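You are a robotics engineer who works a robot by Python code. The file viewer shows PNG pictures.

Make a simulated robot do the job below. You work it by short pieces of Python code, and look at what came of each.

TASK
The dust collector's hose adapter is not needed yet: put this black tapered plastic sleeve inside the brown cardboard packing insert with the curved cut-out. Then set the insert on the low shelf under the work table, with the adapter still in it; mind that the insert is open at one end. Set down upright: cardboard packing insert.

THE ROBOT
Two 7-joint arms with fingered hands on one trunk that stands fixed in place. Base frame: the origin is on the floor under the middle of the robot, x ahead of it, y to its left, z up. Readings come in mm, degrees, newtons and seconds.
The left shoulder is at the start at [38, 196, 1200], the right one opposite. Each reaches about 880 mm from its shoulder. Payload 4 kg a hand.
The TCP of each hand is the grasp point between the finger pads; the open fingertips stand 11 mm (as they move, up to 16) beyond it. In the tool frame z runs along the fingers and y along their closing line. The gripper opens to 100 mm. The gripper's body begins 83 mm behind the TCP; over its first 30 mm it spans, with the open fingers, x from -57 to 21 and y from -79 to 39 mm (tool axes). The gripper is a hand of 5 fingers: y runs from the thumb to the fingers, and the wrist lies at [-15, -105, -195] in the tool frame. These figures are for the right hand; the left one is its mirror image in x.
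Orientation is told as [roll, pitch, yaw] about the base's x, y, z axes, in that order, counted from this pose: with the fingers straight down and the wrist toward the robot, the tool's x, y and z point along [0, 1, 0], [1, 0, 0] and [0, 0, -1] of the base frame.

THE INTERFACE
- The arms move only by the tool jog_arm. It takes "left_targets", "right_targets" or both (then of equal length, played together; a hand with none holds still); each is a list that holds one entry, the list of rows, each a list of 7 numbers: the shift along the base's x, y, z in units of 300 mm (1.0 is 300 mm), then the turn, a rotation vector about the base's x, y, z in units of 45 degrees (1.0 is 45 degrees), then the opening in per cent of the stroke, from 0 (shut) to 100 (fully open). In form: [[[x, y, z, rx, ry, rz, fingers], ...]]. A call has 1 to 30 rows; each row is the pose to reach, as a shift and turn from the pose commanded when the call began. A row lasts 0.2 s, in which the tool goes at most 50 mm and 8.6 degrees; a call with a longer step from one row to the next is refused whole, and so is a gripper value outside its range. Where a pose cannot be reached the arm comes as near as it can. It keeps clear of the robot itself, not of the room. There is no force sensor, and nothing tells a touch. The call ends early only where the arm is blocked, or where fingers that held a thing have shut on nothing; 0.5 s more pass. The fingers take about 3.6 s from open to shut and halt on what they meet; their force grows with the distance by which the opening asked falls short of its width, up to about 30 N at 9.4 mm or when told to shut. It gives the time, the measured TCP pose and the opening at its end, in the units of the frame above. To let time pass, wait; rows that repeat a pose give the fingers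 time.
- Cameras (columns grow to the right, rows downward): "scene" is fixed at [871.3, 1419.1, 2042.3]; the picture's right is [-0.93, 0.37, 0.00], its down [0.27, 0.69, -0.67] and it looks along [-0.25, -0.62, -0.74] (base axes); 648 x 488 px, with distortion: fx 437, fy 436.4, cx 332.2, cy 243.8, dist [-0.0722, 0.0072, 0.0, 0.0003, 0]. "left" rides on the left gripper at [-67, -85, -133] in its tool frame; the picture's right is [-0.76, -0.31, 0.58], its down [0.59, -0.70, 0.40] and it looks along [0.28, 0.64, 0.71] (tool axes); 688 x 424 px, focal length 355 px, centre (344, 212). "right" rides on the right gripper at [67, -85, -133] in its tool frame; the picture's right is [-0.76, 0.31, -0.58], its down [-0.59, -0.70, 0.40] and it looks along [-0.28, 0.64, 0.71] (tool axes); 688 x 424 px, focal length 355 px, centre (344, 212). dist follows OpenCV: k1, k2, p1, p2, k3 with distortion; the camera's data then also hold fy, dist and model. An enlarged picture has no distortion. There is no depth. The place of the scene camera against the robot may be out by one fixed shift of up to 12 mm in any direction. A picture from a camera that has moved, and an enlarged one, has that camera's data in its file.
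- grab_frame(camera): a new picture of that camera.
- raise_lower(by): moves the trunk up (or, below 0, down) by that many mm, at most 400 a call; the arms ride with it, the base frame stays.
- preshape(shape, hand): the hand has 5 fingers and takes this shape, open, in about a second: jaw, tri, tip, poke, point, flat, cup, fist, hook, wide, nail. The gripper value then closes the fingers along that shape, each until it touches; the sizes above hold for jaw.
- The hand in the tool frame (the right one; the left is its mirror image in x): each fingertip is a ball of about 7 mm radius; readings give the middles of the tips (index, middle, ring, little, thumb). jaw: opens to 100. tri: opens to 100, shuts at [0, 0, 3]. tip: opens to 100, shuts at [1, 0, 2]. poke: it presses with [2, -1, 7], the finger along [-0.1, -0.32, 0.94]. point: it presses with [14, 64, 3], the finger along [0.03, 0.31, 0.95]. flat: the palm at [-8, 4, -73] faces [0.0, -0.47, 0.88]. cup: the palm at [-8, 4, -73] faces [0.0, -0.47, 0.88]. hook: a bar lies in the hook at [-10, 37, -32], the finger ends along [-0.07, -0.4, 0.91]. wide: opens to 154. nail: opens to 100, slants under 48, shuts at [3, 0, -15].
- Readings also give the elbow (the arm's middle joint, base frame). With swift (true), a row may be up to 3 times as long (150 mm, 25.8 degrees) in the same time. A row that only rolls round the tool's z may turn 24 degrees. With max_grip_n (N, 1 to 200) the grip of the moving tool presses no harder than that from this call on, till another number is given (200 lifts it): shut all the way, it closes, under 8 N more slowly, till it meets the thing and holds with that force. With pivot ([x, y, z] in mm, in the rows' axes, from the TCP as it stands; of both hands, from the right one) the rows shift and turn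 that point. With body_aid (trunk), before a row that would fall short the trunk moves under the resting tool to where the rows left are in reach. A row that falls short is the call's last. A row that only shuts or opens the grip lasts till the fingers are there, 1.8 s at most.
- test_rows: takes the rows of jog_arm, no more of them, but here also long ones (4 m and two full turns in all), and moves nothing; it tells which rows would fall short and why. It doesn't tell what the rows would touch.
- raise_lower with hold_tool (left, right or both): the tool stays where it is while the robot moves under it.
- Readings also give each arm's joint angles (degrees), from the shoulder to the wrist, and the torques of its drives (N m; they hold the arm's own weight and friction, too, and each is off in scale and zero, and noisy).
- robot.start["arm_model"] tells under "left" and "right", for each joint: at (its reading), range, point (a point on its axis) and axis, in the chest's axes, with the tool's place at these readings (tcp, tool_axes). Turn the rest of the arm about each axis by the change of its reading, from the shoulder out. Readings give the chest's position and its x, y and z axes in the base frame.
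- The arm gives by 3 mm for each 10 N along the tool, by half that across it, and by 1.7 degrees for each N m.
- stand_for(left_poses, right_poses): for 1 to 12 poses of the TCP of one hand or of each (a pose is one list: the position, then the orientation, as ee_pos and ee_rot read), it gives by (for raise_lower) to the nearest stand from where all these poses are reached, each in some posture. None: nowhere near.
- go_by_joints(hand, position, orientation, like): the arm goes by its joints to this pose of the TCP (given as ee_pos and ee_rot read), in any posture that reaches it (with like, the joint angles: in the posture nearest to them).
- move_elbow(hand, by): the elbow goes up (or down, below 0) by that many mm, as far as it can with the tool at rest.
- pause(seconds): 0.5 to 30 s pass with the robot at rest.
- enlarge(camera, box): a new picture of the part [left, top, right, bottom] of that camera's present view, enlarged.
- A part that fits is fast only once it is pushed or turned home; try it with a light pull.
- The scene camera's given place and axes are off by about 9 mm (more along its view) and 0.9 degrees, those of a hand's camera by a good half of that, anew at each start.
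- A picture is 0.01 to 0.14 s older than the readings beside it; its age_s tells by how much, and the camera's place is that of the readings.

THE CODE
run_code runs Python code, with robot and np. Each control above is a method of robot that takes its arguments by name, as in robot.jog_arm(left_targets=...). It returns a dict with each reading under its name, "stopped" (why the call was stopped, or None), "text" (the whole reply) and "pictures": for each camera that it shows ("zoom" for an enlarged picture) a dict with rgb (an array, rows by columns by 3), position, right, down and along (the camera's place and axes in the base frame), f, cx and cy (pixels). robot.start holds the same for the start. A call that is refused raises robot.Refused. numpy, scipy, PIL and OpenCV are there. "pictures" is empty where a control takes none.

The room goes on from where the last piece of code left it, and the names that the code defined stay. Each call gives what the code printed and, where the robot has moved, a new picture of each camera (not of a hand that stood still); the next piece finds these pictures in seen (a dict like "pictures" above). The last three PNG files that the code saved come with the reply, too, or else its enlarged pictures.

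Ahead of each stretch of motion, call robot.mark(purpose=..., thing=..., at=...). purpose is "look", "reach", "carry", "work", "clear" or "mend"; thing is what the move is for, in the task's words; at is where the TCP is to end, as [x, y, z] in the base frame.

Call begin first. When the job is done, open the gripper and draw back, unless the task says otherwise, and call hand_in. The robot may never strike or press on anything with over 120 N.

Request:
begin()

```text
The code runs in /workdir/runs/start0.
time_s: 0.0
left_ee_pos: [337.1, 423.5, 1269.1]
left_ee_rot: [0.0, 0.0, -0.1]
left_width: 99.7
left_shape: jaw
left_fingertips: [[-5.9, 54.3, 0.3], [11.0, 57.7, 3.6], [27.0, 57.5, 0.1], [42.9, 52.3, -21.4], [-0.1, -58.1, 3.6]]
left_joint angles: [12.4, 88.9, 45.3, 114.8, 96.6, -106.1, 25.1]
left_joint torques: [5.77, 14.11, 5.59, -1.38, -0.25, 0.7, -0.05]
left_elbow: [53.7, 540.0, 1218.8]
right_ee_pos: [451.0, 0.3, 1305.5]
right_ee_rot: [0.1, 0.0, 0.0]
right_width: 100.0
right_shape: jaw
right_fingertips: [[6.6, 54.9, -0.4], [-10.9, 57.3, 3.8], [-28.0, 57.5, -0.7], [-44.0, 51.7, -20.6], [-0.1, -58.0, 3.0]]
right_joint angles: [119.6, 22.0, -67.5, 101.2, -96.7, 109.7, -103.8]
right_joint torques: [16.32, -1.29, 4.79, -2.87, -0.63, -0.11, -0.03]
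right_elbow: [327.1, -294.9, 1357.9]
trunk travel left (down, up): [-398.0, 348.0]
chest position: [18.5, 0.5, 1200.8]
chest axes: [[0.9983, 0.0004, -0.0591], [-0.0004, 1.0, -0.0001], [0.0591, 0.0002, 0.9983]]
at 0 s; pictures: scene, right, left
```

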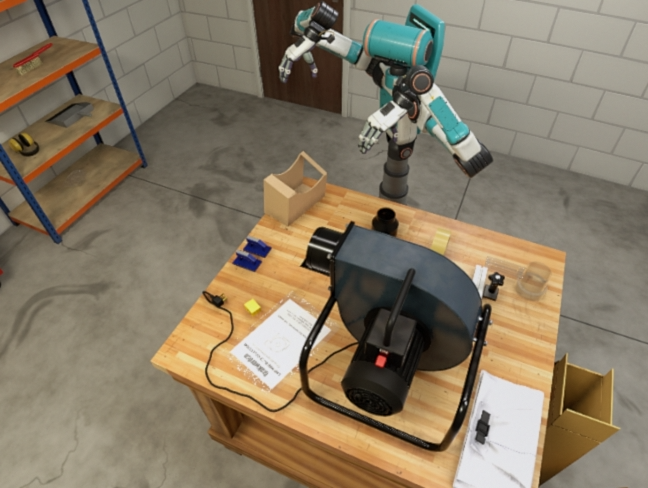

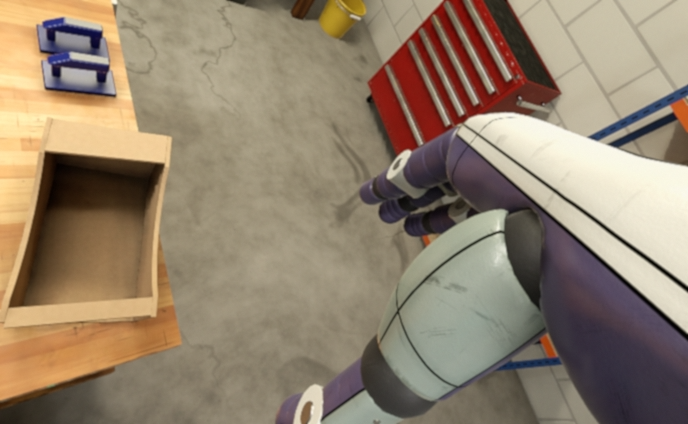

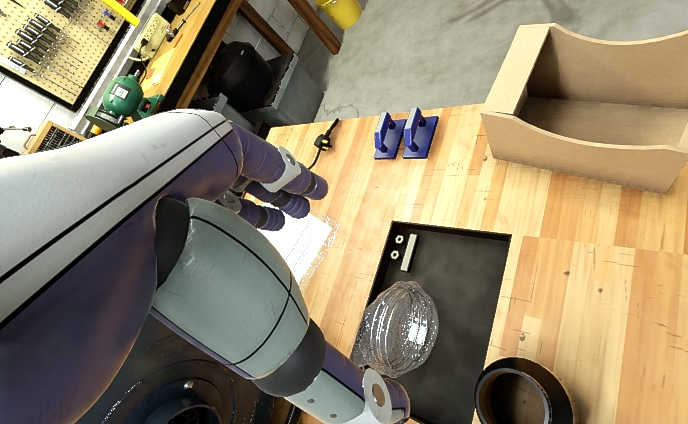

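```python
import json
from PIL import Image
s=robot.start
print(s.keys())
for k,v in s['pictures'].items():
    print(k,{a:(b if a!='rgb' else b.shape) for a,b in v.items()})
print(s['arm_model'])
z1=robot.enlarge(camera='scene',box=[240,130,360,240])
z2=robot.enlarge(camera='scene',box=[340,180,440,260])
z3=robot.enlarge(camera='scene',box=[130,280,430,488])
```

```text
dict_keys(['stopped', 'text', 'time_s', 'left_ee_pos', 'left_ee_rot', 'left_width', 'left_shape', 'left_fingertips', 'left_joint angles', 'left_joint torques', 'left_elbow', 'right_ee_pos', 'right_ee_rot', 'right_width', 'right_shape', 'right_fingertips', 'right_joint angles', 'right_joint torques', 'right_elbow', 'trunk travel left (down, up)', 'chest position', 'chest axes', 'pictures', 'arm_model'])
scene {'position': array([ 871.3, 1419.1, 2042.3]), 'right': array([-0.9296,  0.3686,  0.    ]), 'down': array([ 0.273 ,  0.6885, -0.6719]), 'along': array([-0.2477, -0.6246, -0.7406]), 'f': 437.0, 'cx': 332.2, 'cy': 243.8, 'fy': 436.4, 'dist': array([-0.0722,  0.0072,  0.    ,  0.0003,  0.    ]), 'model': 'radial', 'age_s': 0.104, 'rgb': (488, 648, 3)}
right {'position': array([ 366.4,   66.3, 1439. ]), 'right': array([ 0.3056, -0.7578,  0.5765]), 'down': array([-0.7025, -0.5881, -0.4007]), 'along': array([ 0.6428, -0.2826, -0.7121]), 'f': 355.4, 'cx': 344.0, 'cy': 212.0, 'age_s': 0.099, 'rgb': (424, 688, 3)}
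left {'position': array([ 253. ,  356.9, 1402.8]), 'right': array([-0.3071, -0.7572, -0.5764]), 'down': array([-0.7036,  0.5886, -0.3983]), 'along': array([ 0.6409,  0.2833, -0.7135]), 'f': 355.4, 'cx': 344.0, 'cy': 212.0, 'age_s': 0.112, 'rgb': (424, 688, 3)}
{'left': {'at': [12.38, 88.93, 45.32, 114.8, 96.58, -106.1, 25.09], 'range': [[-66.0, 170.0], [-23.0, 147.0], [-147.0, 147.0], [2.0, 144.0], [-164.0, 164.0], [-115.0, 115.0], [-172.0, 172.0]], 'point': [[19.6, 125.0, 0.3], [19.6, 196.0, 0.3], [20.0, 299.0, -1.6], [37.2, 539.6, 19.8], [93.1, 526.0, 108.6], [197.2, 438.3, 275.6], [232.8, 438.3, 233.7]], 'axis': [[0.0, -1.0, -0.0001], [0.9767, 0.0, 0.2147], [-0.004, -0.9998, 0.0181], [0.8454, -0.0131, -0.5339], [-0.4831, 0.4074, -0.775], [-0.3231, -0.9056, -0.2747], [-0.6479, 0.0001, 0.7617]], 'slides': [False, False, False, False, False, False, False], 'tcp': [313.7, 423.2, 87.2], 'tool_axes': [[0.0001, 1.0, 0.0], [0.9983, -0.0001, 0.059], [0.059, 0.0, -0.9983]]}, 'right': {'at': [119.62, 21.96, -67.48, 101.19, -96.66, 109.74, -103.82], 'range': [[-66.0, 170.0], [-23.0, 147.0], [-147.0, 147.0], [2.0, 144.0], [-164.0, 164.0], [-115.0, 115.0], [-172.0, 172.0]], 'point': [[19.6, -125.4, 0.3], [19.6, -196.4, 0.2], [102.5, -234.9, 47.5], [299.6, -298.7, 173.0], [319.4, -212.2, 230.7], [309.1, -15.6, 318.0], [344.8, -15.4, 276.2]], 'axis': [[0.0, -1.0, -0.0001], [0.4946, 0.0001, -0.8691], [0.8061, -0.374, 0.4586], [-0.5814, -0.3554, 0.7319], [-0.0478, 0.9129, 0.4053], [-0.7394, 0.2405, -0.6289], [0.6483, 0.0021, -0.7614]], 'slides': [False, False, False, False, False, False, False], 'tcp': [425.7, -0.1, 129.7], 'tool_axes': [[-0.0001, 1.0, 0.0026], [0.9982, -0.0001, 0.0595], [0.0595, 0.0026, -0.9982]]}}
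at 0 s; pictures: 002_zoom.png, 003_zoom.png, 004_zoom.png
```

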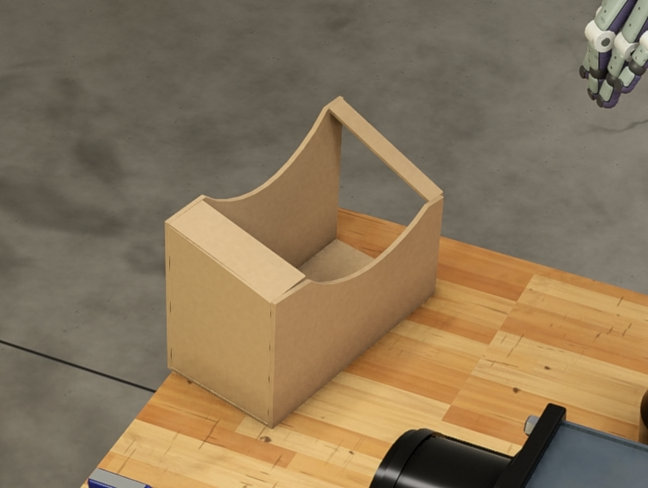

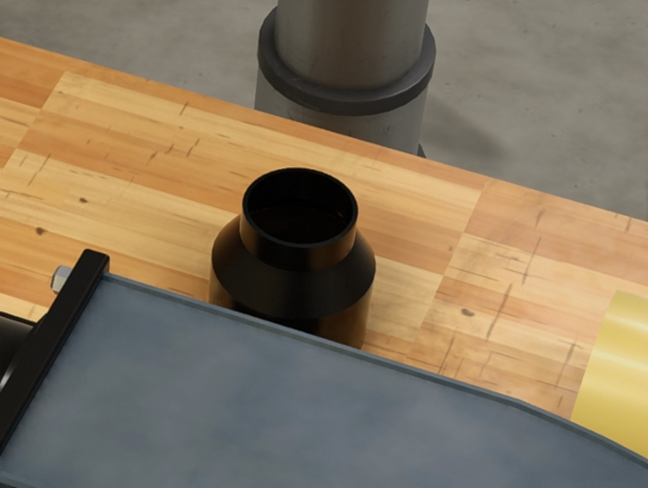

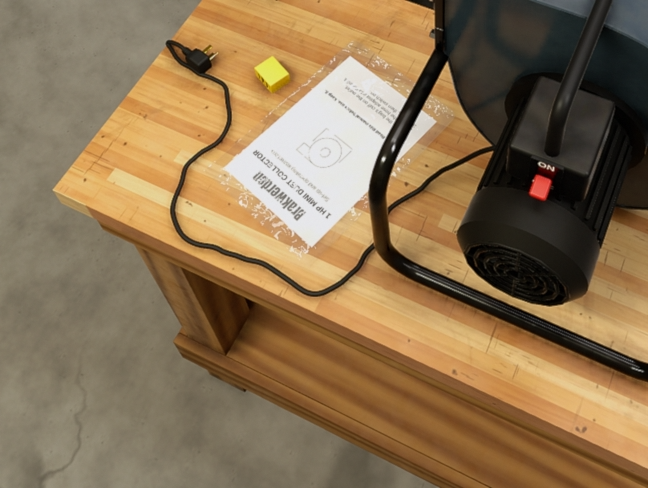

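```python
import cv2
def ray(p,u,v):
    if 'dist' in p and p.get('dist') is not None and np.any(p['dist']):
        K=np.array([[p['f'],0,p['cx']],[0,p.get('fy',p['f']),p['cy']],[0,0,1.]])
        x,y=cv2.undistortPoints(np.array([[[u,v]]],float),K,np.array(p['dist']))[0,0]
    else:
        x=(u-p['cx'])/p['f'];y=(v-p['cy'])/p.get('fy',p['f'])
    d=np.array(p['right'])*x+np.array(p['down'])*y+np.array(p['along'])
    return np.array(p['position'],float),d/np.linalg.norm(d)
def proj(p,X):
    X=np.atleast_2d(np.array(X,float))-p['position']
    c=np.stack([X@p['right'],X@p['down'],X@p['along']],1)
    x=c[:,0]/c[:,2];y=c[:,1]/c[:,2]
    if 'dist' in p and p.get('dist') is not None:
        k1,k2,p1,p2,k3=p['dist'];r2=x*x+y*y;k=1+k1*r2+k2*r2**2+k3*r2**3
        x,y=x*k+2*p1*x*y+p2*(r2+2*x*x),y*k+p1*(r2+2*y*y)+2*p2*x*y
    return np.stack([x*p['f']+p['cx'],y*p.get('fy',p['f'])+p['cy']],1)
def onz(p,u,v,z):
    o,d=ray(p,u,v);return o+d*(z-o[2])/d[2]
def tri(*obs):
    A=np.zeros((3,3));b=np.zeros(3);R=[]
    for p,u,v in obs:
        o,d=ray(p,u,v);M=np.eye(3)-np.outer(d,d);A+=M;b+=M@o;R.append((M,o))
    X=np.linalg.solve(A,b)
    return X.round(1),[round(float(np.linalg.norm(M@(X-o))),1) for M,o in R]
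np.set_printoptions(suppress=True,precision=3,linewidth=150)
S0=s['pictures']
print({a:(b if a!='rgb' else b.shape) for a,b in z1['pictures']['zoom'].items()})
Z1=z1['pictures']['zoom'];Z2=z2['pictures']['zoom'];Z3=z3['pictures']['zoom']
ZR=robot.enlarge(camera='right',box=[0,100,260,360])['pictures']['zoom']
ZL=robot.enlarge(camera='left',box=[460,10,688,210])['pictures']['zoom']
ZL2=robot.enlarge(camera='left',box=[440,324,600,424])['pictures']['zoom']
```

```text
{'position': array([ 871.3, 1419.1, 2042.3]), 'right': array([-0.93 ,  0.369,  0.   ]), 'down': array([ 0.273,  0.689, -0.672]), 'along': array([-0.248, -0.625, -0.741]), 'f': 1918.3, 'cx': 466.7, 'cy': 504.3, 'age_s': 0.104, 'rgb': (488, 648, 3)}
at 0 s; pictures: 005_zoom.png, 006_zoom.png, 007_zoom.png
```

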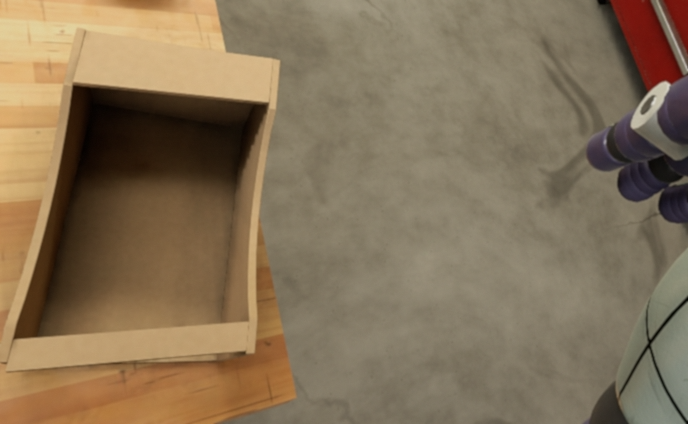

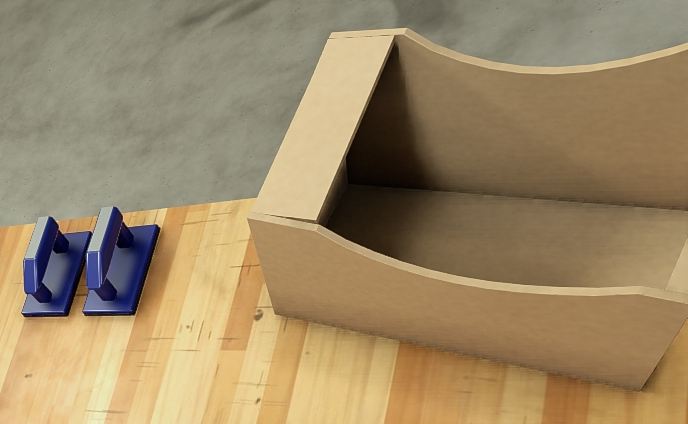

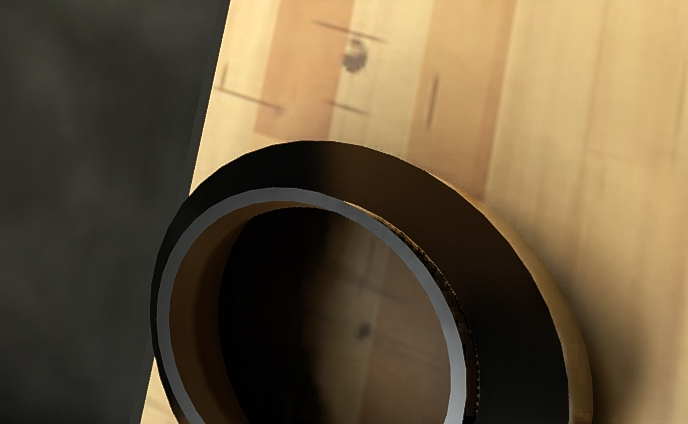

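```python
print('A',tri((Z1,166,221),(ZR,280,60),(ZL,331,32)),tri((ZR,280,60),(ZL,331,32)))
print('B',tri((Z1,274,303),(ZR,77,29),(ZL,248,217)),tri((ZR,77,29),(ZL,248,217)))
print('B0',tri((Z1,272,427),(ZL,275,314)))
print('D0',tri((Z1,436,291),(ZL,641,391)))
print('C',tri((Z1,340,97),(ZR,256,351)))
print('D',tri((Z1,443,194),(ZR,0,365)))
# table corners
sc=S0['scene']
for z in (800,850,870,900):
    print(z,[onz(sc,u,v,z).round(0) for u,v in [(151,361),(566,252),(328,183)]], onz(S0['right'],181,345,z).round(0),onz(S0['left'],271,127,z).round(0))
```

```text
A (array([ 653.1,  167.5, 1028. ]), [10.9, 7.8, 5.6]) (array([ 664.5,  163.6, 1022.2]), [2.2, 2.2])
B (array([ 594. ,  274. , 1003.9]), [8.9, 5.4, 6.0]) (array([ 600.5,  272. , 1001.3]), [3.1, 3.1])
B0 (array([607.1, 289.6, 881.6]), [6.7, 6.7])
D0 (array([416.7, 178.8, 882.7]), [8.2, 8.2])
C (array([ 460.6,   50.4, 1018.6]), [9.7, 9.7])
D (array([401.9, 158.5, 969. ]), [7.4, 7.4])
800 [array([1166.,  624.,  800.]), array([-366.,  743.,  800.]), array([340.,  28., 800.])] [502. -22. 800.] [1305.  716.  800.]
850 [array([1155.,  656.,  850.]), array([-316.,  770.,  850.]), array([361.,  84., 850.])] [492. -15. 850.] [1218.  687.  850.]
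870 [array([1150.,  668.,  870.]), array([-296.,  781.,  870.]), array([370., 107., 870.])] [488. -12. 870.] [1183.  675.  870.]
900 [array([1143.,  688.,  900.]), array([-266.,  797.,  900.]), array([382., 140., 900.])] [481.  -8. 900.] [1130.  657.  900.]
at 0 s; pictures: none, as the robot has not moved
```

```python
Z4=robot.enlarge(camera='scene',box=[260,0,520,220])['pictures']['zoom']
Z5=robot.enlarge(camera='scene',box=[140,340,300,480])['pictures']['zoom']
Z6=robot.enlarge(camera='right',box=[0,300,220,424])['pictures']['zoom']
```

```text
at 0 s; pictures: 008_zoom.png, 009_zoom.png, 010_zoom.png
```

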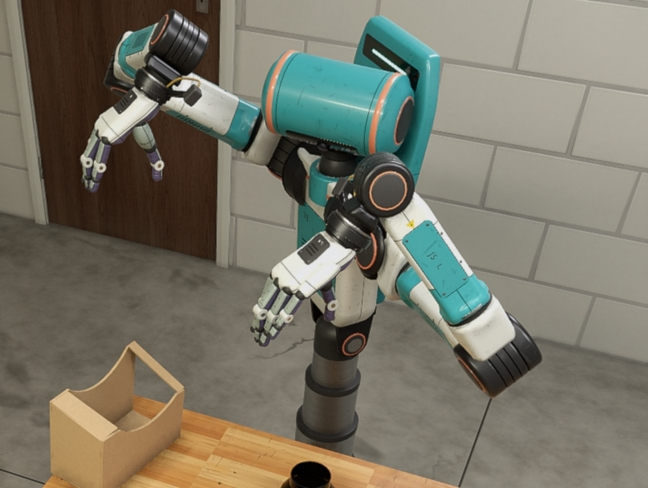

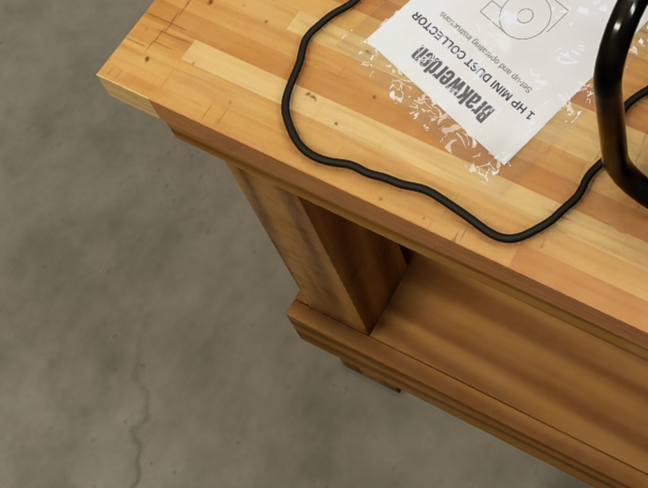

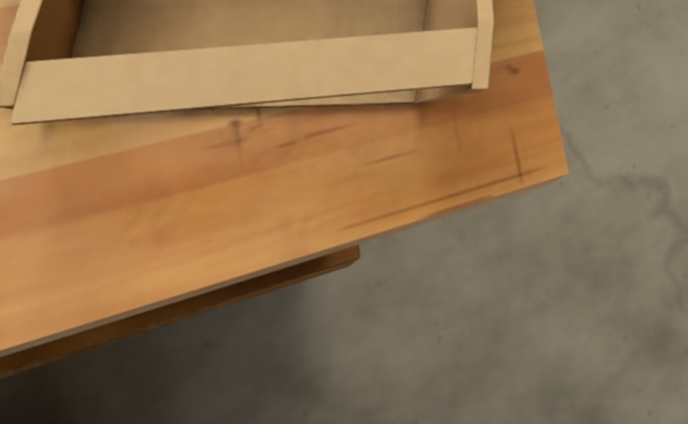

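```python
Z7=robot.enlarge(camera='scene',box=[250,20,358,101])['pictures']['zoom']
Z8=robot.enlarge(camera='scene',box=[325,90,433,171])['pictures']['zoom']
Z9=robot.enlarge(camera='scene',box=[190,225,310,320])['pictures']['zoom']
```

```text
at 0 s; pictures: 011_zoom.png, 012_zoom.png, 013_zoom.png
```

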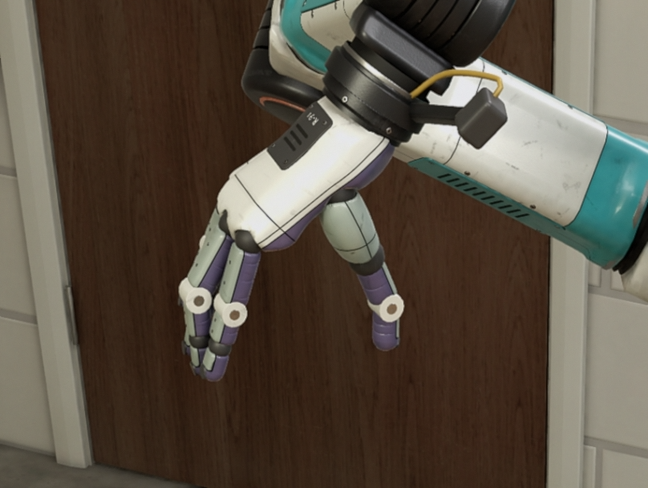

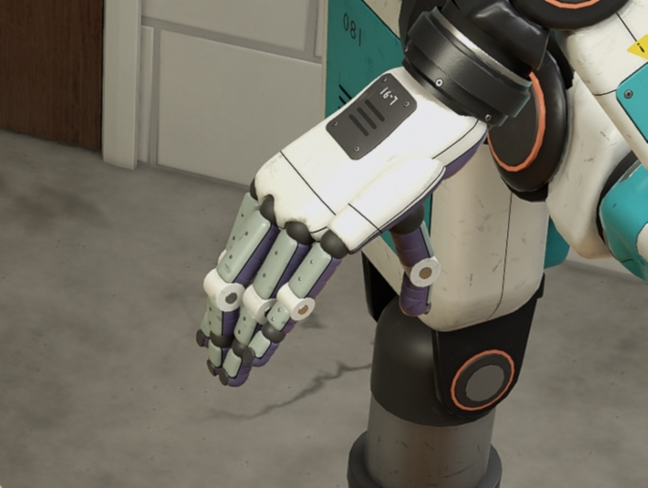

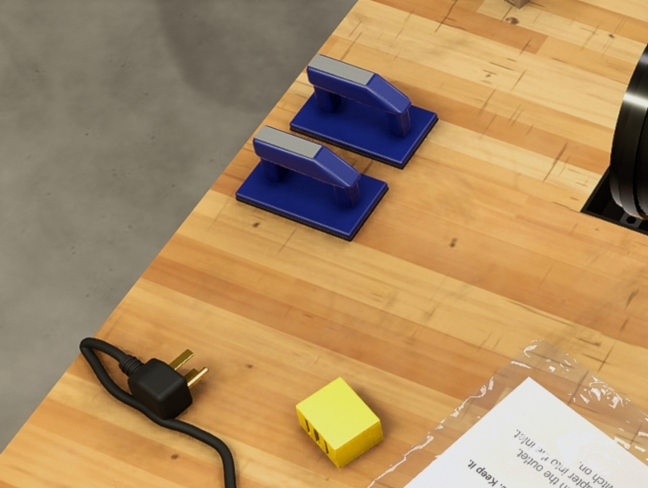

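```python
Z10=robot.enlarge(camera='right',box=[0,0,200,124])['pictures']['zoom']
Z11=robot.enlarge(camera='left',box=[255,80,455,204])['pictures']['zoom']
Z12=robot.enlarge(camera='left',box=[340,200,688,424])['pictures']['zoom']
```

```text
at 0 s; pictures: 014_zoom.png, 015_zoom.png, 016_zoom.png
```

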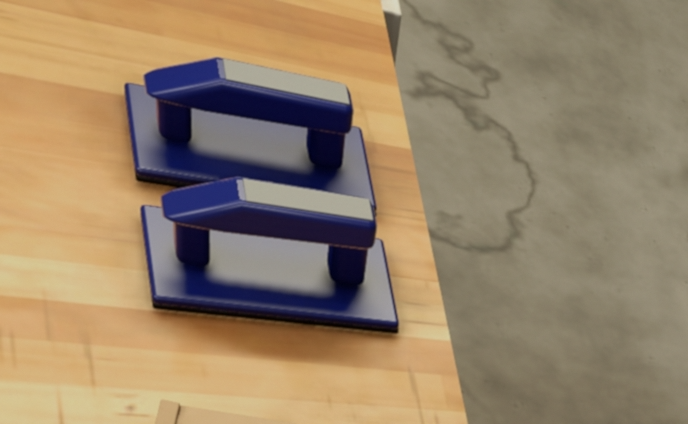

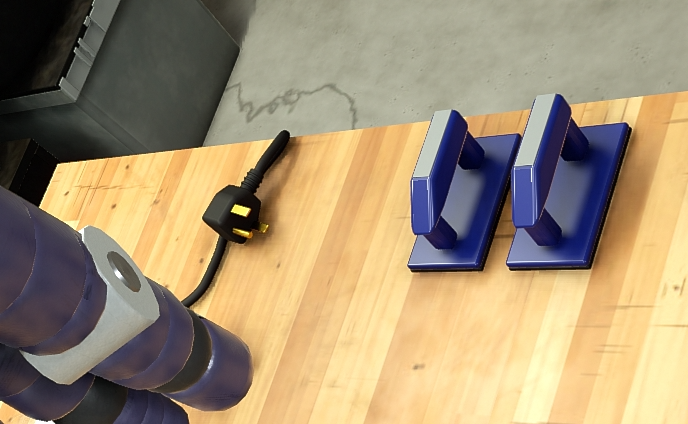

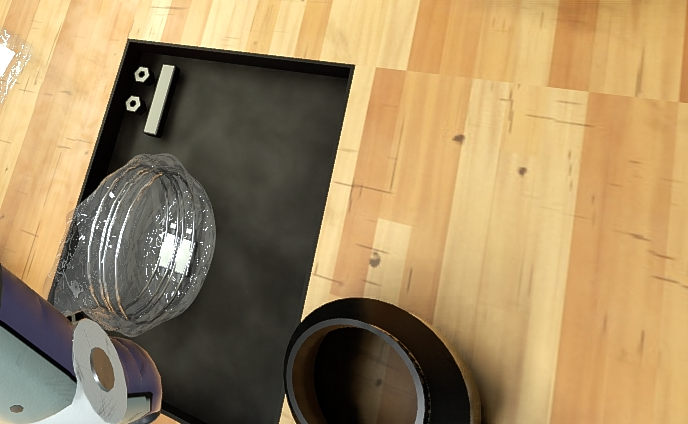

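```python
from scipy.spatial.transform import Rotation as Rot
from scipy.optimize import least_squares
R0=np.array([[0,1,0],[1,0,0],[0,0,-1.]]).T
def Rtool(rpy): return Rot.from_euler('xyz',rpy,degrees=True).as_matrix()@R0
def rpy_of(R): return Rot.from_matrix(R@R0.T).as_euler('xyz',degrees=True)
def tips(st,h): return np.array(st[h+'_ee_pos'])+np.array(st[h+'_fingertips'])@Rtool(st[h+'_ee_rot']).T
def corr(p,e):
    Rc=np.stack([p['right'],p['down'],p['along']],1)
    Rn=Rc@Rot.from_rotvec(np.radians(e[3:6])).as_matrix()
    q=dict(p);q['position']=p['position']+Rc@e[:3];q['right'],q['down'],q['along']=Rn.T
    return q
obs={
'A':[('s',Z1,166,221),('r',ZR,280,60),('l',ZL,331,32)],
'B':[('s',Z1,274,303),('r',ZR,77,29),('l',ZL,248,217)],
'B0':[('s',Z1,272,427),('l',ZL,275,314)],
'D0':[('s',Z1,436,291),('l',ZL,641,391)],
'C':[('s',Z1,340,96),('r',Z6,489,88)],
'flapA':[('s',Z1,203,200),('r',ZR,269,103),('l',ZL,395,36)],
'flapB':[('s',Z1,305,276),('r',ZR,73,83),('l',ZL,317,220)],
'stripD':[('s',Z1,443,192),('r',Z6,12,123)],
'stripD2':[('s',Z1,429,200),('r',Z6,26,61)],
'stripC2':[('s',Z1,329,107),('r',Z6,476,28)],
'p1':[('s',Z9,438,114),('r',Z10,153,299),('l',Z11,590,263)],
'p2':[('s',Z9,402,164),('r',Z10,141,207),('l',Z11,507,263)],
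'p3':[('r',Z10,398,323),('l',Z11,629,123)],
'p4':[('s',Z9,388,182),('r',Z10,136,172),('l',Z11,482,265)],
'p5':[('s',Z9,351,236),('r',Z10,125,85),('l',Z11,408,265)],
'tc':[('s',Z5,97,74),('l',Z11,57,164)],
'k1':[('s',Z2,40,231),('l',Z12,459,139)],
'k2':[('s',Z2,83,199),('l',Z12,522,171)],
'k3':[('s',Z9,453,243),('l',Z11,417,367)],
}
tr=tips(s,'right');tl=tips(s,'left')
known=[('s',Z7,385,339,tr[4],3),('s',Z7,213,371,tr[0],3),('s',Z8,413,304,tl[4],6),('r',ZR,604,152,tr[0],8),('l',Z11,217,372,tl[0],15)]
names=list(obs);X0=np.array([tri(*[o[1:] for o in obs[n]])[0] for n in names])
ci={'s':0,'r':1,'l':2}
flat=['B0','D0','tc','k1','k2','k3']
def res(x):
    E=x[:18].reshape(3,6);zt=x[18];X=x[19:].reshape(-1,3);r=[]
    for n,P in zip(names,X):
        for c,p,u,v in obs[n]: r+=list((proj(corr(p,E[ci[c]]),P)[0]-[u,v])/1.5)
        if n in flat: r.append((P[2]-zt)/0.5)
    for c,p,u,v,P,sg in known: r+=list((proj(corr(p,E[ci[c]]),P)[0]-[u,v])/sg)
    r+=list(E[0]/[8,8,11,.55,.55,.55])+list(E[1]/[3,3,4,.3,.3,.3])+list(E[2]/[3,3,4,.3,.3,.3])
    return np.array(r)
sol=least_squares(res,np.r_[np.zeros(18),880,X0.ravel()])
E=sol.x[:18].reshape(3,6);print(E,sol.x[18],sol.cost)
cov=np.linalg.inv(sol.jac.T@sol.jac);sd=np.sqrt(np.diag(cov));print(sd[:25])
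PT=dict(zip(names,sol.x[19:].reshape(-1,3)))
for n in names: print(n,PT[n].round(1))
print(res(sol.x).round(1))
```

```text
[[ 0.559 -1.205 -7.121  0.083 -0.401 -0.243]
 [-2.916 -0.571  1.594 -0.169 -0.178  0.159]
 [ 2.642  2.913 -1.593 -0.05   0.177  0.026]] 873.2048912987125 12.033969586962002
[5.885 5.897 7.353 0.211 0.223 0.172 1.737 1.804 2.35  0.203 0.218 0.184 1.739 1.765 1.882 0.185 0.17  0.19  3.212 1.956 2.026 2.508 1.843 1.881
 2.528]
A [ 656.8  164.3 1024.8]
B [ 596.   271.5 1002.3]
B0 [612.1 281.5 873.3]
D0 [419.8 167.8 873.3]
C [ 465.3   49.3 1023.4]
flapA [ 620.1  147.8 1023.6]
flapB [ 562.   245.9 1000.2]
stripD [405.8 153.  974.2]
stripD2 [421.1 162.2 976.5]
stripC2 [ 479.2   63.9 1024.6]
p1 [698.7 365.5 878.1]
p2 [735.  401.4 878. ]
p3 [763.9 302.2 878.5]
p4 [747.8 414.5 878.3]
p5 [784.3 450.8 878. ]
tc [1160.6  668.   873.2]
k1 [398.8 313.7 873.1]
k2 [362.5 297.3 873.2]
k3 [720.3 478.5 873.2]
[-0.6 -0.1 -0.6 -0.   0.3 -0.   0.9  0.3  0.6 -0.7  0.3  0.   0.2  0.6  0.3 -0.3  0.1 -0.4  0.5  0.2  0.2  0.2 -0.7 -0.2 -0.2  0.1 -0.4  0.1 -0.5
 -0.   0.2 -0.1  0.3  0.   0.3 -0.4  0.2  0.2 -0.3 -0.  -0.1  0.   0.7  0.   0.1 -0.1  0.3  0.1  0.1 -0.  -0.2 -0.3 -0.1  0.8 -1.  -0.1 -0.4 -0.3
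  0.2 -0.7  0.8  0.8 -0.3  0.9 -0.9 -0.6  0.3 -0.1  0.1  0.4 -0.8 -0.1 -0.8 -0.3  0.  -0.8  1.2  0.9  0.2  0.3  0.1 -0.3  0.1  0.4 -0.5 -0.4 -0.3
 -0.3  0.2  0.1  0.  -0.2 -0.   0.3  0.  -0.1 -0.3 -0.1 -0.1  0.1  0.1  0.1  0.2  0.2 -0.1  0.3  0.2  0.7  0.1 -0.2 -0.6  0.2 -0.7 -0.4 -1.  -0.2
  0.4 -0.6 -0.6  0.5  0.9  1.  -0.4 -0.2  0.6  0.1]
at 0 s; pictures: none, as the robot has not moved
```

```python
ZT=873.2
cs=lambda p:corr(p,E[0]);cr=lambda p:corr(p,E[1]);cl=lambda p:corr(p,E[2])
print('A0',onz(cs(Z1),168,367,ZT),'C0 inner',onz(cs(Z1),337,239,ZT+4),onz(cr(Z6),417,103,ZT+4))
print('inner A0',tri((cr(ZR),243,127),(cl(ZL),349,184)),onz(cl(ZL),349,184,ZT+4),onz(cr(ZR),243,127,ZT+4),'inner B0',onz(cr(ZR),94,105,ZT+4))
c1=onz(cr(Z6),568,174,ZT);c2=onz(cs(sc),566,252,ZT);c3=PT['tc'];print('corners',c1,c2,c3)
print('edge',onz(cr(Z6),0,351,ZT),onz(cs(Z2),0,38,ZT),onz(cs(Z2),648,221,ZT))
eu=(c2-c1)/np.linalg.norm(c2-c1);en=(c3-c1)/np.linalg.norm(c3-c1);print(eu,en,eu@en,np.linalg.norm(c2-c1),np.linalg.norm(c3-c1))
# adapter rim
rimS=[(242,206),(358,210),(300,167),(300,248),(258,179),(342,181),(258,236),(342,237)]
rimL=[(157,320),(275,187),(466,380),(200,213),(400,236),(182,412),(445,300)]
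def rr(x):
    r=[]
    for p,L in ((cs(Z2),rimS),(cl(ZL2),rimL)):
        for u,v in L: r.append(np.linalg.norm(onz(p,u,v,x[2])[:2]-x[:2])-x[3])
    return r
q=least_squares(rr,[300,450,980,32]);print('rim',q.x,np.round(q.fun,1))
AD=q.x
```

```text
A0 [675.615 175.231 873.2  ] C0 inner [481.406  67.846 877.2  ] [481.604  63.021 877.2  ]
inner A0 (array([671.9, 176.4, 874.2]), [1.1, 1.1]) [668.216 177.251 877.2  ] [671.437 176.378 877.2  ] inner B0 [609.817 272.045 877.2  ]
corners [486.025  -7.661 873.2  ] [-290.34   771.887  873.2  ] [1160.644  667.963  873.231]
edge [355.342 122.874 873.2  ] [353.65  129.739 873.2  ] [ 35.141 446.568 873.2  ]
[-0.706  0.709  0.   ] [0.707 0.708 0.   ] 0.0027899361675420586 1100.199531121264 954.7655046564298
rim [289.509 444.337 971.892  34.156] [-0.3 -0.2  0.6 -0.1 -0.9  0.8  1.4 -0.7 -0.3 -0.3 -0.1  0.   0.2  0.1 -0.3]
at 0 s; pictures: none, as the robot has not moved
```

```python
Z13=robot.enlarge(camera='scene',box=[180,385,288,466])['pictures']['zoom']
im=Z13['rgb'].astype(float)
Image.fromarray(np.clip((im/255)**0.6*300,0,255).astype(np.uint8)).resize((1296,976),Image.BICUBIC).save('a.png')
Z14=robot.enlarge(camera='scene',box=[135,335,243,416])['pictures']['zoom']
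Image.fromarray(np.clip((Z14['rgb']/255)**0.7*280,0,255).astype(np.uint8)).resize((1296,976),Image.BICUBIC).save('b.png')
Image.fromarray(np.clip((Z6['rgb']/255)**0.6*300,0,255).astype(np.uint8)).resize((1376,848),Image.BICUBIC).save('c.png')
eu=np.array([-1,1,0])/2**.5;en=np.array([1,1,0])/2**.5
O=np.array([486.,-7.,0])
def T(X): X=np.array(X,float)-O; return np.stack([X@eu,X@en,X[...,2]],-1)
def B(u,n,z): return O+eu*u+en*n+np.array([0,0,z])
```

```text
at 0 s; pictures: a.png, b.png, c.png
```

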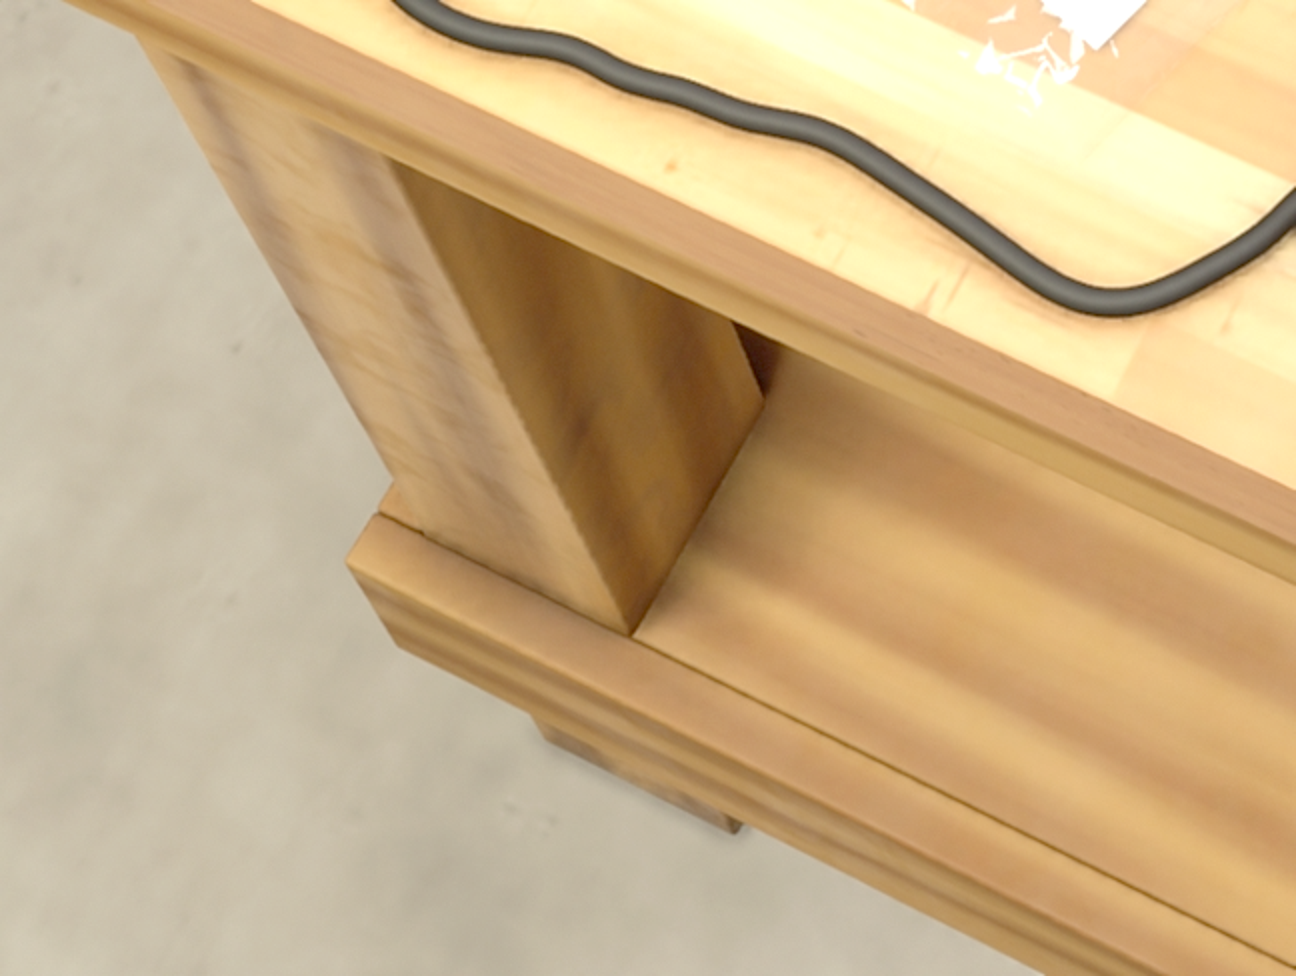

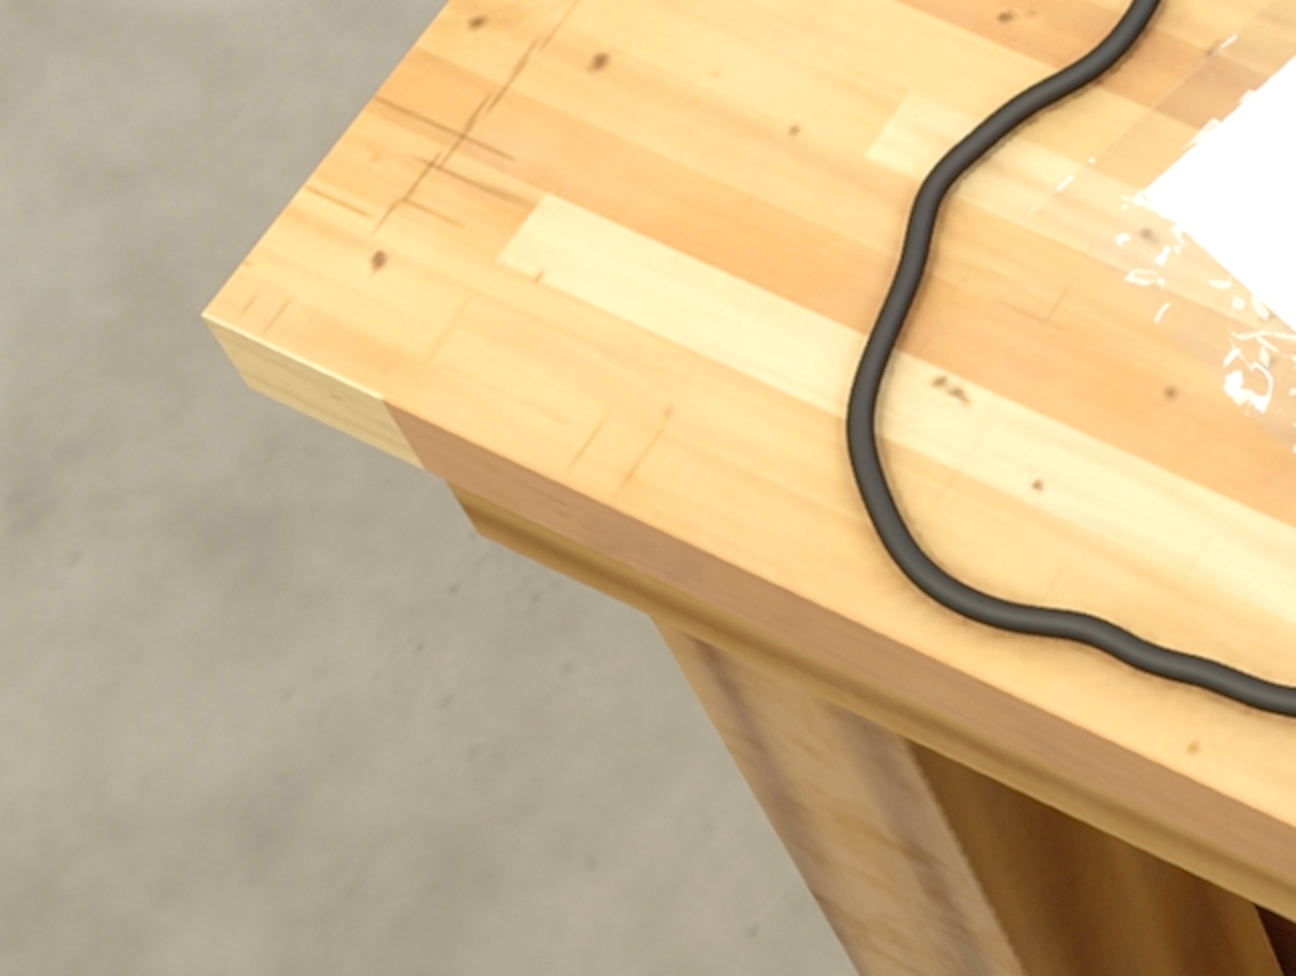

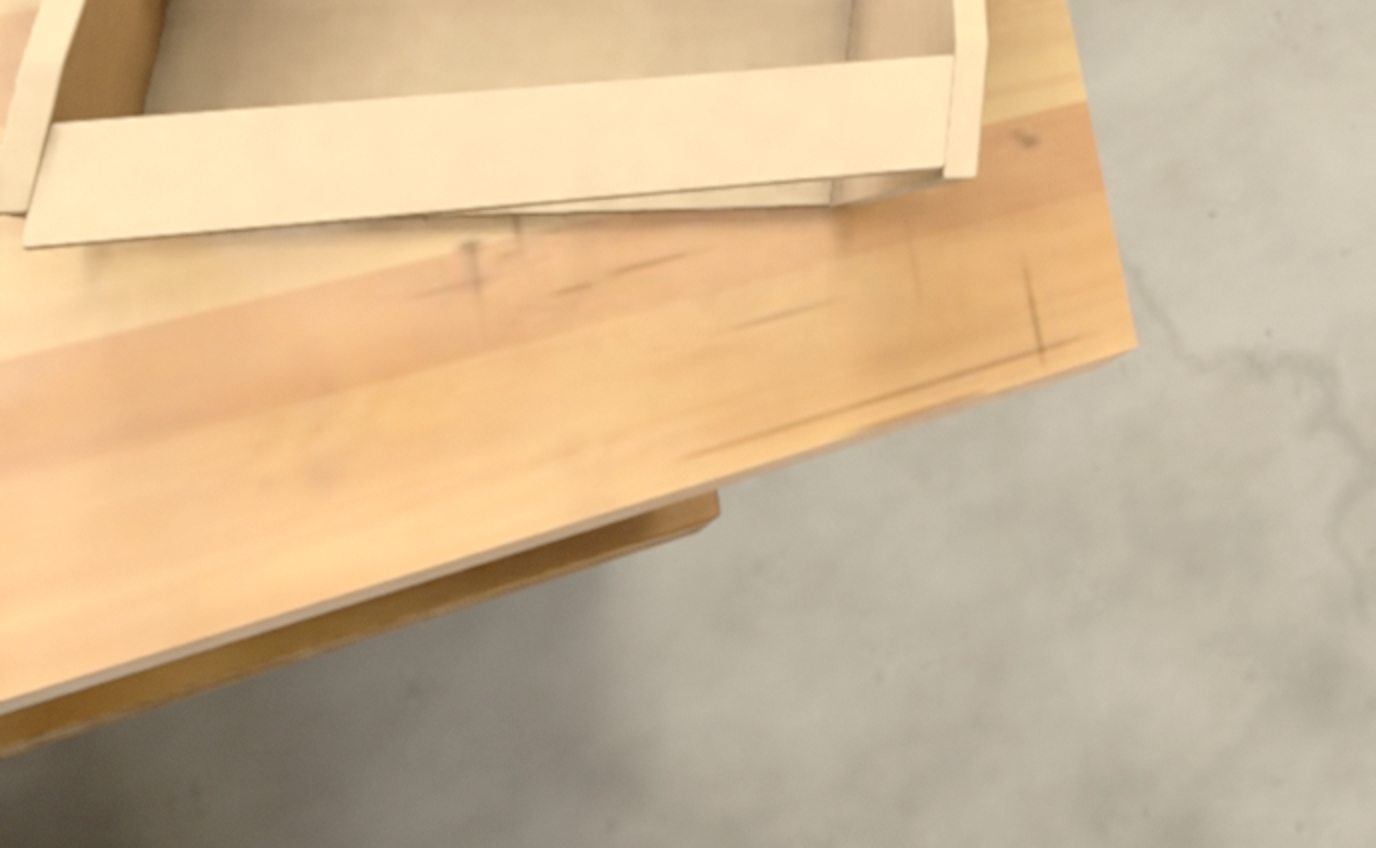

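```python
p=cs(Z13)
f1=onz(p,736/2,834/2,0);f0=onz(p,546/2,741/2,0);print('foot',T(f0),T(f1))
def onn(p,u,v,n):
    o,d=ray(p,u,v);t=(n-(o-O)@en)/(d@en);return o+t*d
def onu(p,u,v,n):
    o,d=ray(p,u,v);t=(n-(o-O)@eu)/(d@eu);return o+t*d
print(T(onn(p,633/2,636/2,T(f1)[1])),T(onu(p,633/2,636/2,T(f1)[0])))
for z in (230,250,270,290):
    print(z,'leg',T(onz(p,633/2,636/2,z)),T(onz(p,765/2,400/2,z)),T(onz(p,424/2,533/2,z)),'rail',T(onz(p,346/2,562/2,z)),'near rail',T(onz(cr(Z6),719/2,514/2,z)),T(onz(cr(Z6),0,745/2,z)))
print('top',T(PT['tc']),T(onn(cs(Z14),248/2,386/2,T(PT['tc'])[1])))
for n in (950,940,930,920): print(n,'apron',T(onn(cs(Z14),480/2,534/2,n)),'rail bottom',T(onn(p,397/2,646/2,n)))
print('robot',T([0,0,0]))
```

```text
foot [ 39.621 915.032   0.   ] [125.888 914.108   0.   ]
[125.856 914.108 227.727] [125.888 914.127 227.823]
230 leg [126.62 914.57 230.  ] [125.637 825.369 230.   ] [ 39.004 914.733 230.   ] rail [ 19.325 934.33  230.   ] near rail [ 15.209  19.734 230.   ] [238.389  19.449 230.   ]
250 leg [133.344 918.635 250.   ] [132.373 830.415 250.   ] [ 46.692 918.797 250.   ] rail [ 27.23  938.179 250.   ] near rail [ 17.236  18.895 250.   ] [236.716  18.614 250.   ]
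270 leg [140.069 922.701 270.   ] [139.108 835.462 270.   ] [ 54.38  922.861 270.   ] rail [ 35.134 942.027 270.   ] near rail [ 19.264  18.056 270.   ] [235.044  17.78  270.   ]
290 leg [146.793 926.766 290.   ] [145.843 840.509 290.   ] [ 62.069 926.925 290.   ] rail [ 43.039 945.875 290.   ] near rail [ 21.291  17.217 290.   ] [233.371  16.946 290.   ]
top [  0.226 954.316 873.231] [ -2.113 954.316 831.689]
950 apron [ 52.44  950.    782.726] rail bottom [ 50.48 950.   224.87]
940 apron [ 31.926 940.    744.856] rail bottom [ 29.908 940.    170.307]
930 apron [ 11.413 930.    706.985] rail bottom [  9.335 930.    115.744]
920 apron [ -9.101 920.    669.114] rail bottom [-11.237 920.     61.182]
robot [ 348.604 -338.704    0.   ]
at 0 s; pictures: none, as the robot has not moved
```

```python
ZS=227.
o,d=ray(cs(Z8),484,381)
for y in (40,55,70,85): print(o+d*(y-o[1])/d[1])
AM=s['arm_model']
def rotm(a,t):
    a=np.array(a,float);a=a/np.linalg.norm(a);K=np.array([[0,-a[2],a[1]],[a[2],0,-a[0]],[-a[1],a[0],0]]);return np.eye(3)+np.sin(t)*K+(1-np.cos(t))*K@K
def fk(h,q,cp=np.zeros(3),cR=np.eye(3)):
    m=AM[h];R=np.array(cR);t=np.array(cp,float);P=[];Ax=[]
    for i in range(7):
        p=np.array(m['point'][i]);P.append(R@p+t);Ax.append(R@np.array(m['axis'][i]))
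        Ri=rotm(m['axis'][i],np.radians(q[i]-m['at'][i]))
        t=R@(p-Ri@p)+t;R=R@Ri
    return R@np.array(m['tcp'])+t,R@np.array(m['tool_axes']).T,np.array(P),np.array(Ax)
def chest(st): return np.array(st['chest position']),np.array(st['chest axes']).T
for h in ('left','right'):
    print(fk(h,s[h+'_joint angles'],*chest(s))[:3])
    print('zero',fk(h,np.zeros(7)))
for pos in ([300,200,350],[300,250,300],[200,350,350],[500,-196,200],[500,-196,0],[0,-196,100],[-200,-196,200],[900,-196,500],[1100,-196,800]):
    r=robot.stand_for(right_poses=[pos+[0,0,0]]);print(pos,r['text'])
```

```text
[-17.278  40.    880.674]
[ -7.63  55.   893.34]
[  2.018  70.    906.005]
[ 11.666  85.    918.671]
(array([ 336.642,  423.783, 1269.142]), array([[-0.   ,  1.   , -0.   ],
       [ 1.   ,  0.   , -0.001],
       [-0.001, -0.   , -1.   ]]), array([[  38.034,  125.508, 1199.929],
       [  38.006,  196.508, 1199.922],
       [  38.261,  299.507, 1197.938],
       [  56.622,  540.127, 1218.137],
       [ 117.679,  526.605, 1303.49 ],
       [ 231.499,  439.053, 1464.108],
       [ 264.556,  439.017, 1420.171]]))
zero (array([ -13.339,  181.045, -878.773]), array([[-0.   ,  0.799, -0.602],
       [ 1.   ,  0.   ,  0.   ],
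       [ 0.   , -0.602, -0.799]]), array([[  19.6  ,  125.   ,    0.3  ],
       [  19.598,  196.   ,    0.3  ],
       [  19.613,  195.982, -102.718],
       [  50.136,  196.042, -342.948],
       [  19.835,  196.023, -444.324],
       [  19.911,  196.126, -659.77 ],
       [  19.9  ,  196.122, -714.752]]), array([[ 0., -1., -0.],
       [ 1.,  0.,  0.],
       [-0., -0.,  1.],
       [ 0., -1., -0.],
       [-0., -0.,  1.],
       [ 0., -1., -0.],
       [-0., -0.,  1.]]))
(array([ 451.466,    0.422, 1305.002]), array([[ 0.   ,  1.   ,  0.001],
       [ 1.   , -0.   ,  0.003],
       [ 0.003,  0.001, -1.   ]]), array([[  38.135, -124.892, 1199.954],
       [  38.157, -195.892, 1199.861],
       [ 123.718, -234.416, 1242.143],
       [ 327.931, -298.271, 1355.689],
       [ 351.151, -211.762, 1412.095],
       [ 346.111,  -15.139, 1499.823],
       [ 379.297,  -14.929, 1455.997]]))
zero (array([ -13.503, -181.324, -878.646]), array([[ 0.   ,  0.799, -0.602],
       [ 1.   , -0.   ,  0.   ],
       [-0.   , -0.602, -0.799]]), array([[  19.6  , -125.4  ,    0.3  ],
       [  19.519, -196.4  ,    0.339],
       [  19.672, -196.399, -102.578],
       [  50.17 , -196.336, -342.868],
       [  19.876, -196.308, -444.287],
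       [  19.939, -196.298, -659.644],
       [  19.852, -196.236, -714.615]]), array([[ 0., -1., -0.],
       [-1.,  0., -0.],
       [ 0.,  0., -1.],
       [-0., -1., -0.],
       [ 0.,  0., -1.],
       [-0., -1., -0.],
       [ 0.,  0., -1.]]))
[300, 200, 350] by: -300.0
[300, 250, 300] by: -300.0
[200, 350, 350] by: None
[500, -196, 200] by: -300.0
[500, -196, 0] by: None
[0, -196, 100] by: None
[-200, -196, 200] by: None
[900, -196, 500] by: None
[1100, -196, 800] by: None
at 0 s; pictures: scene
```

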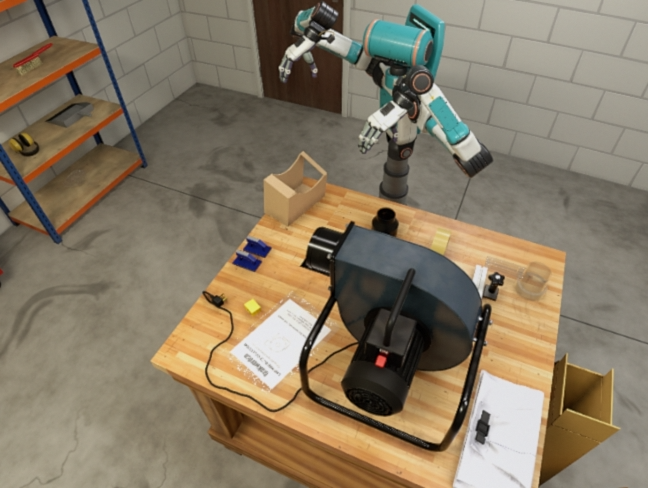

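```python
import time
WR=np.array([-15,-105,-195.])
def probe(W,rpy=(0,30,0)):
    P=np.array(W,float)-Rtool(rpy)@WR
    return robot.stand_for(right_poses=[list(map(float,P))+list(map(float,rpy))])['by']
t=time.time()
for x in (-200,100,400):
    print(x,[(z,probe([x,-260,z])) for z in range(650,100,-50)])
print(time.time()-t)
```

```text
-200 [(650, -100.0), (600, -200.0), (550, -200.0), (500, -300.0), (450, None), (400, None), (350, None), (300, None), (250, None), (200, None), (150, None)]
100 [(650, -100.0), (600, -100.0), (550, -200.0), (500, -200.0), (450, -300.0), (400, -300.0), (350, None), (300, None), (250, None), (200, None), (150, None)]
400 [(650, -200.0), (600, -200.0), (550, -300.0), (500, -300.0), (450, -300.0), (400, -300.0), (350, -300.0), (300, None), (250, None), (200, None), (150, None)]
1.7866344451904297
at 0 s; pictures: scene
```

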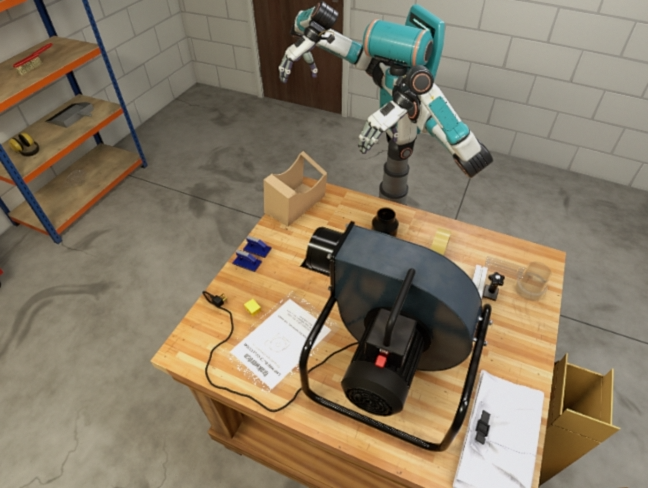

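```python
t=time.time()
def bound(x,lev,rpy=(0,30,0)):
    lo,hi=100.,900.
    for i in range(9):
        m=(lo+hi)/2;b=probe([x,-260,m],rpy)
        if b is not None and b>=lev: hi=m
        else: lo=m
    return (lo+hi)/2
for lev in (0,-100,-200,-300):
    pts=np.array([(x,bound(x,lev)) for x in (-150,0,150,300,450)])
    q=least_squares(lambda a:np.sqrt((pts[:,0]-a[0])**2+(pts[:,1]-a[1])**2+64**2)-a[2],[50,1200+lev,650])
    q2=least_squares(lambda a:np.sqrt((pts[:,0]-a[0])**2+(pts[:,1]-1200-lev)**2+64**2)-a[1],[50,650])
    print(lev,pts[:,1],q.x,q.fun.round(1),q2.x)
print(time.time()-t)
```

```text
0 [702.344 669.531 680.469 736.719 863.281] [  37.828 1201.522  537.128] [ 0.   0.  -0.3  0.3 -0.1] [ 38.223 535.711]
-100 [608.594 569.531 575.781 625.781 739.844] [  56.184 1102.196  538.933] [-0.2  0.5 -0.4  0.1  0. ] [ 56.65  536.904]
-200 [519.531 475.781 469.531 510.156 610.156] [  85.227 1004.005  541.267] [ 1.1 -2.4  0.9  1.1 -0.6] [ 85.806 537.597]
-300 [475.781 475.781 385.156 294.531 361.719] [ 460.83  1516.117 1182.477] [ 25.6 -42.8  -7.8  51.3 -26.3] [295.607 570.181]
10.524122714996338
at 0 s; pictures: scene
```

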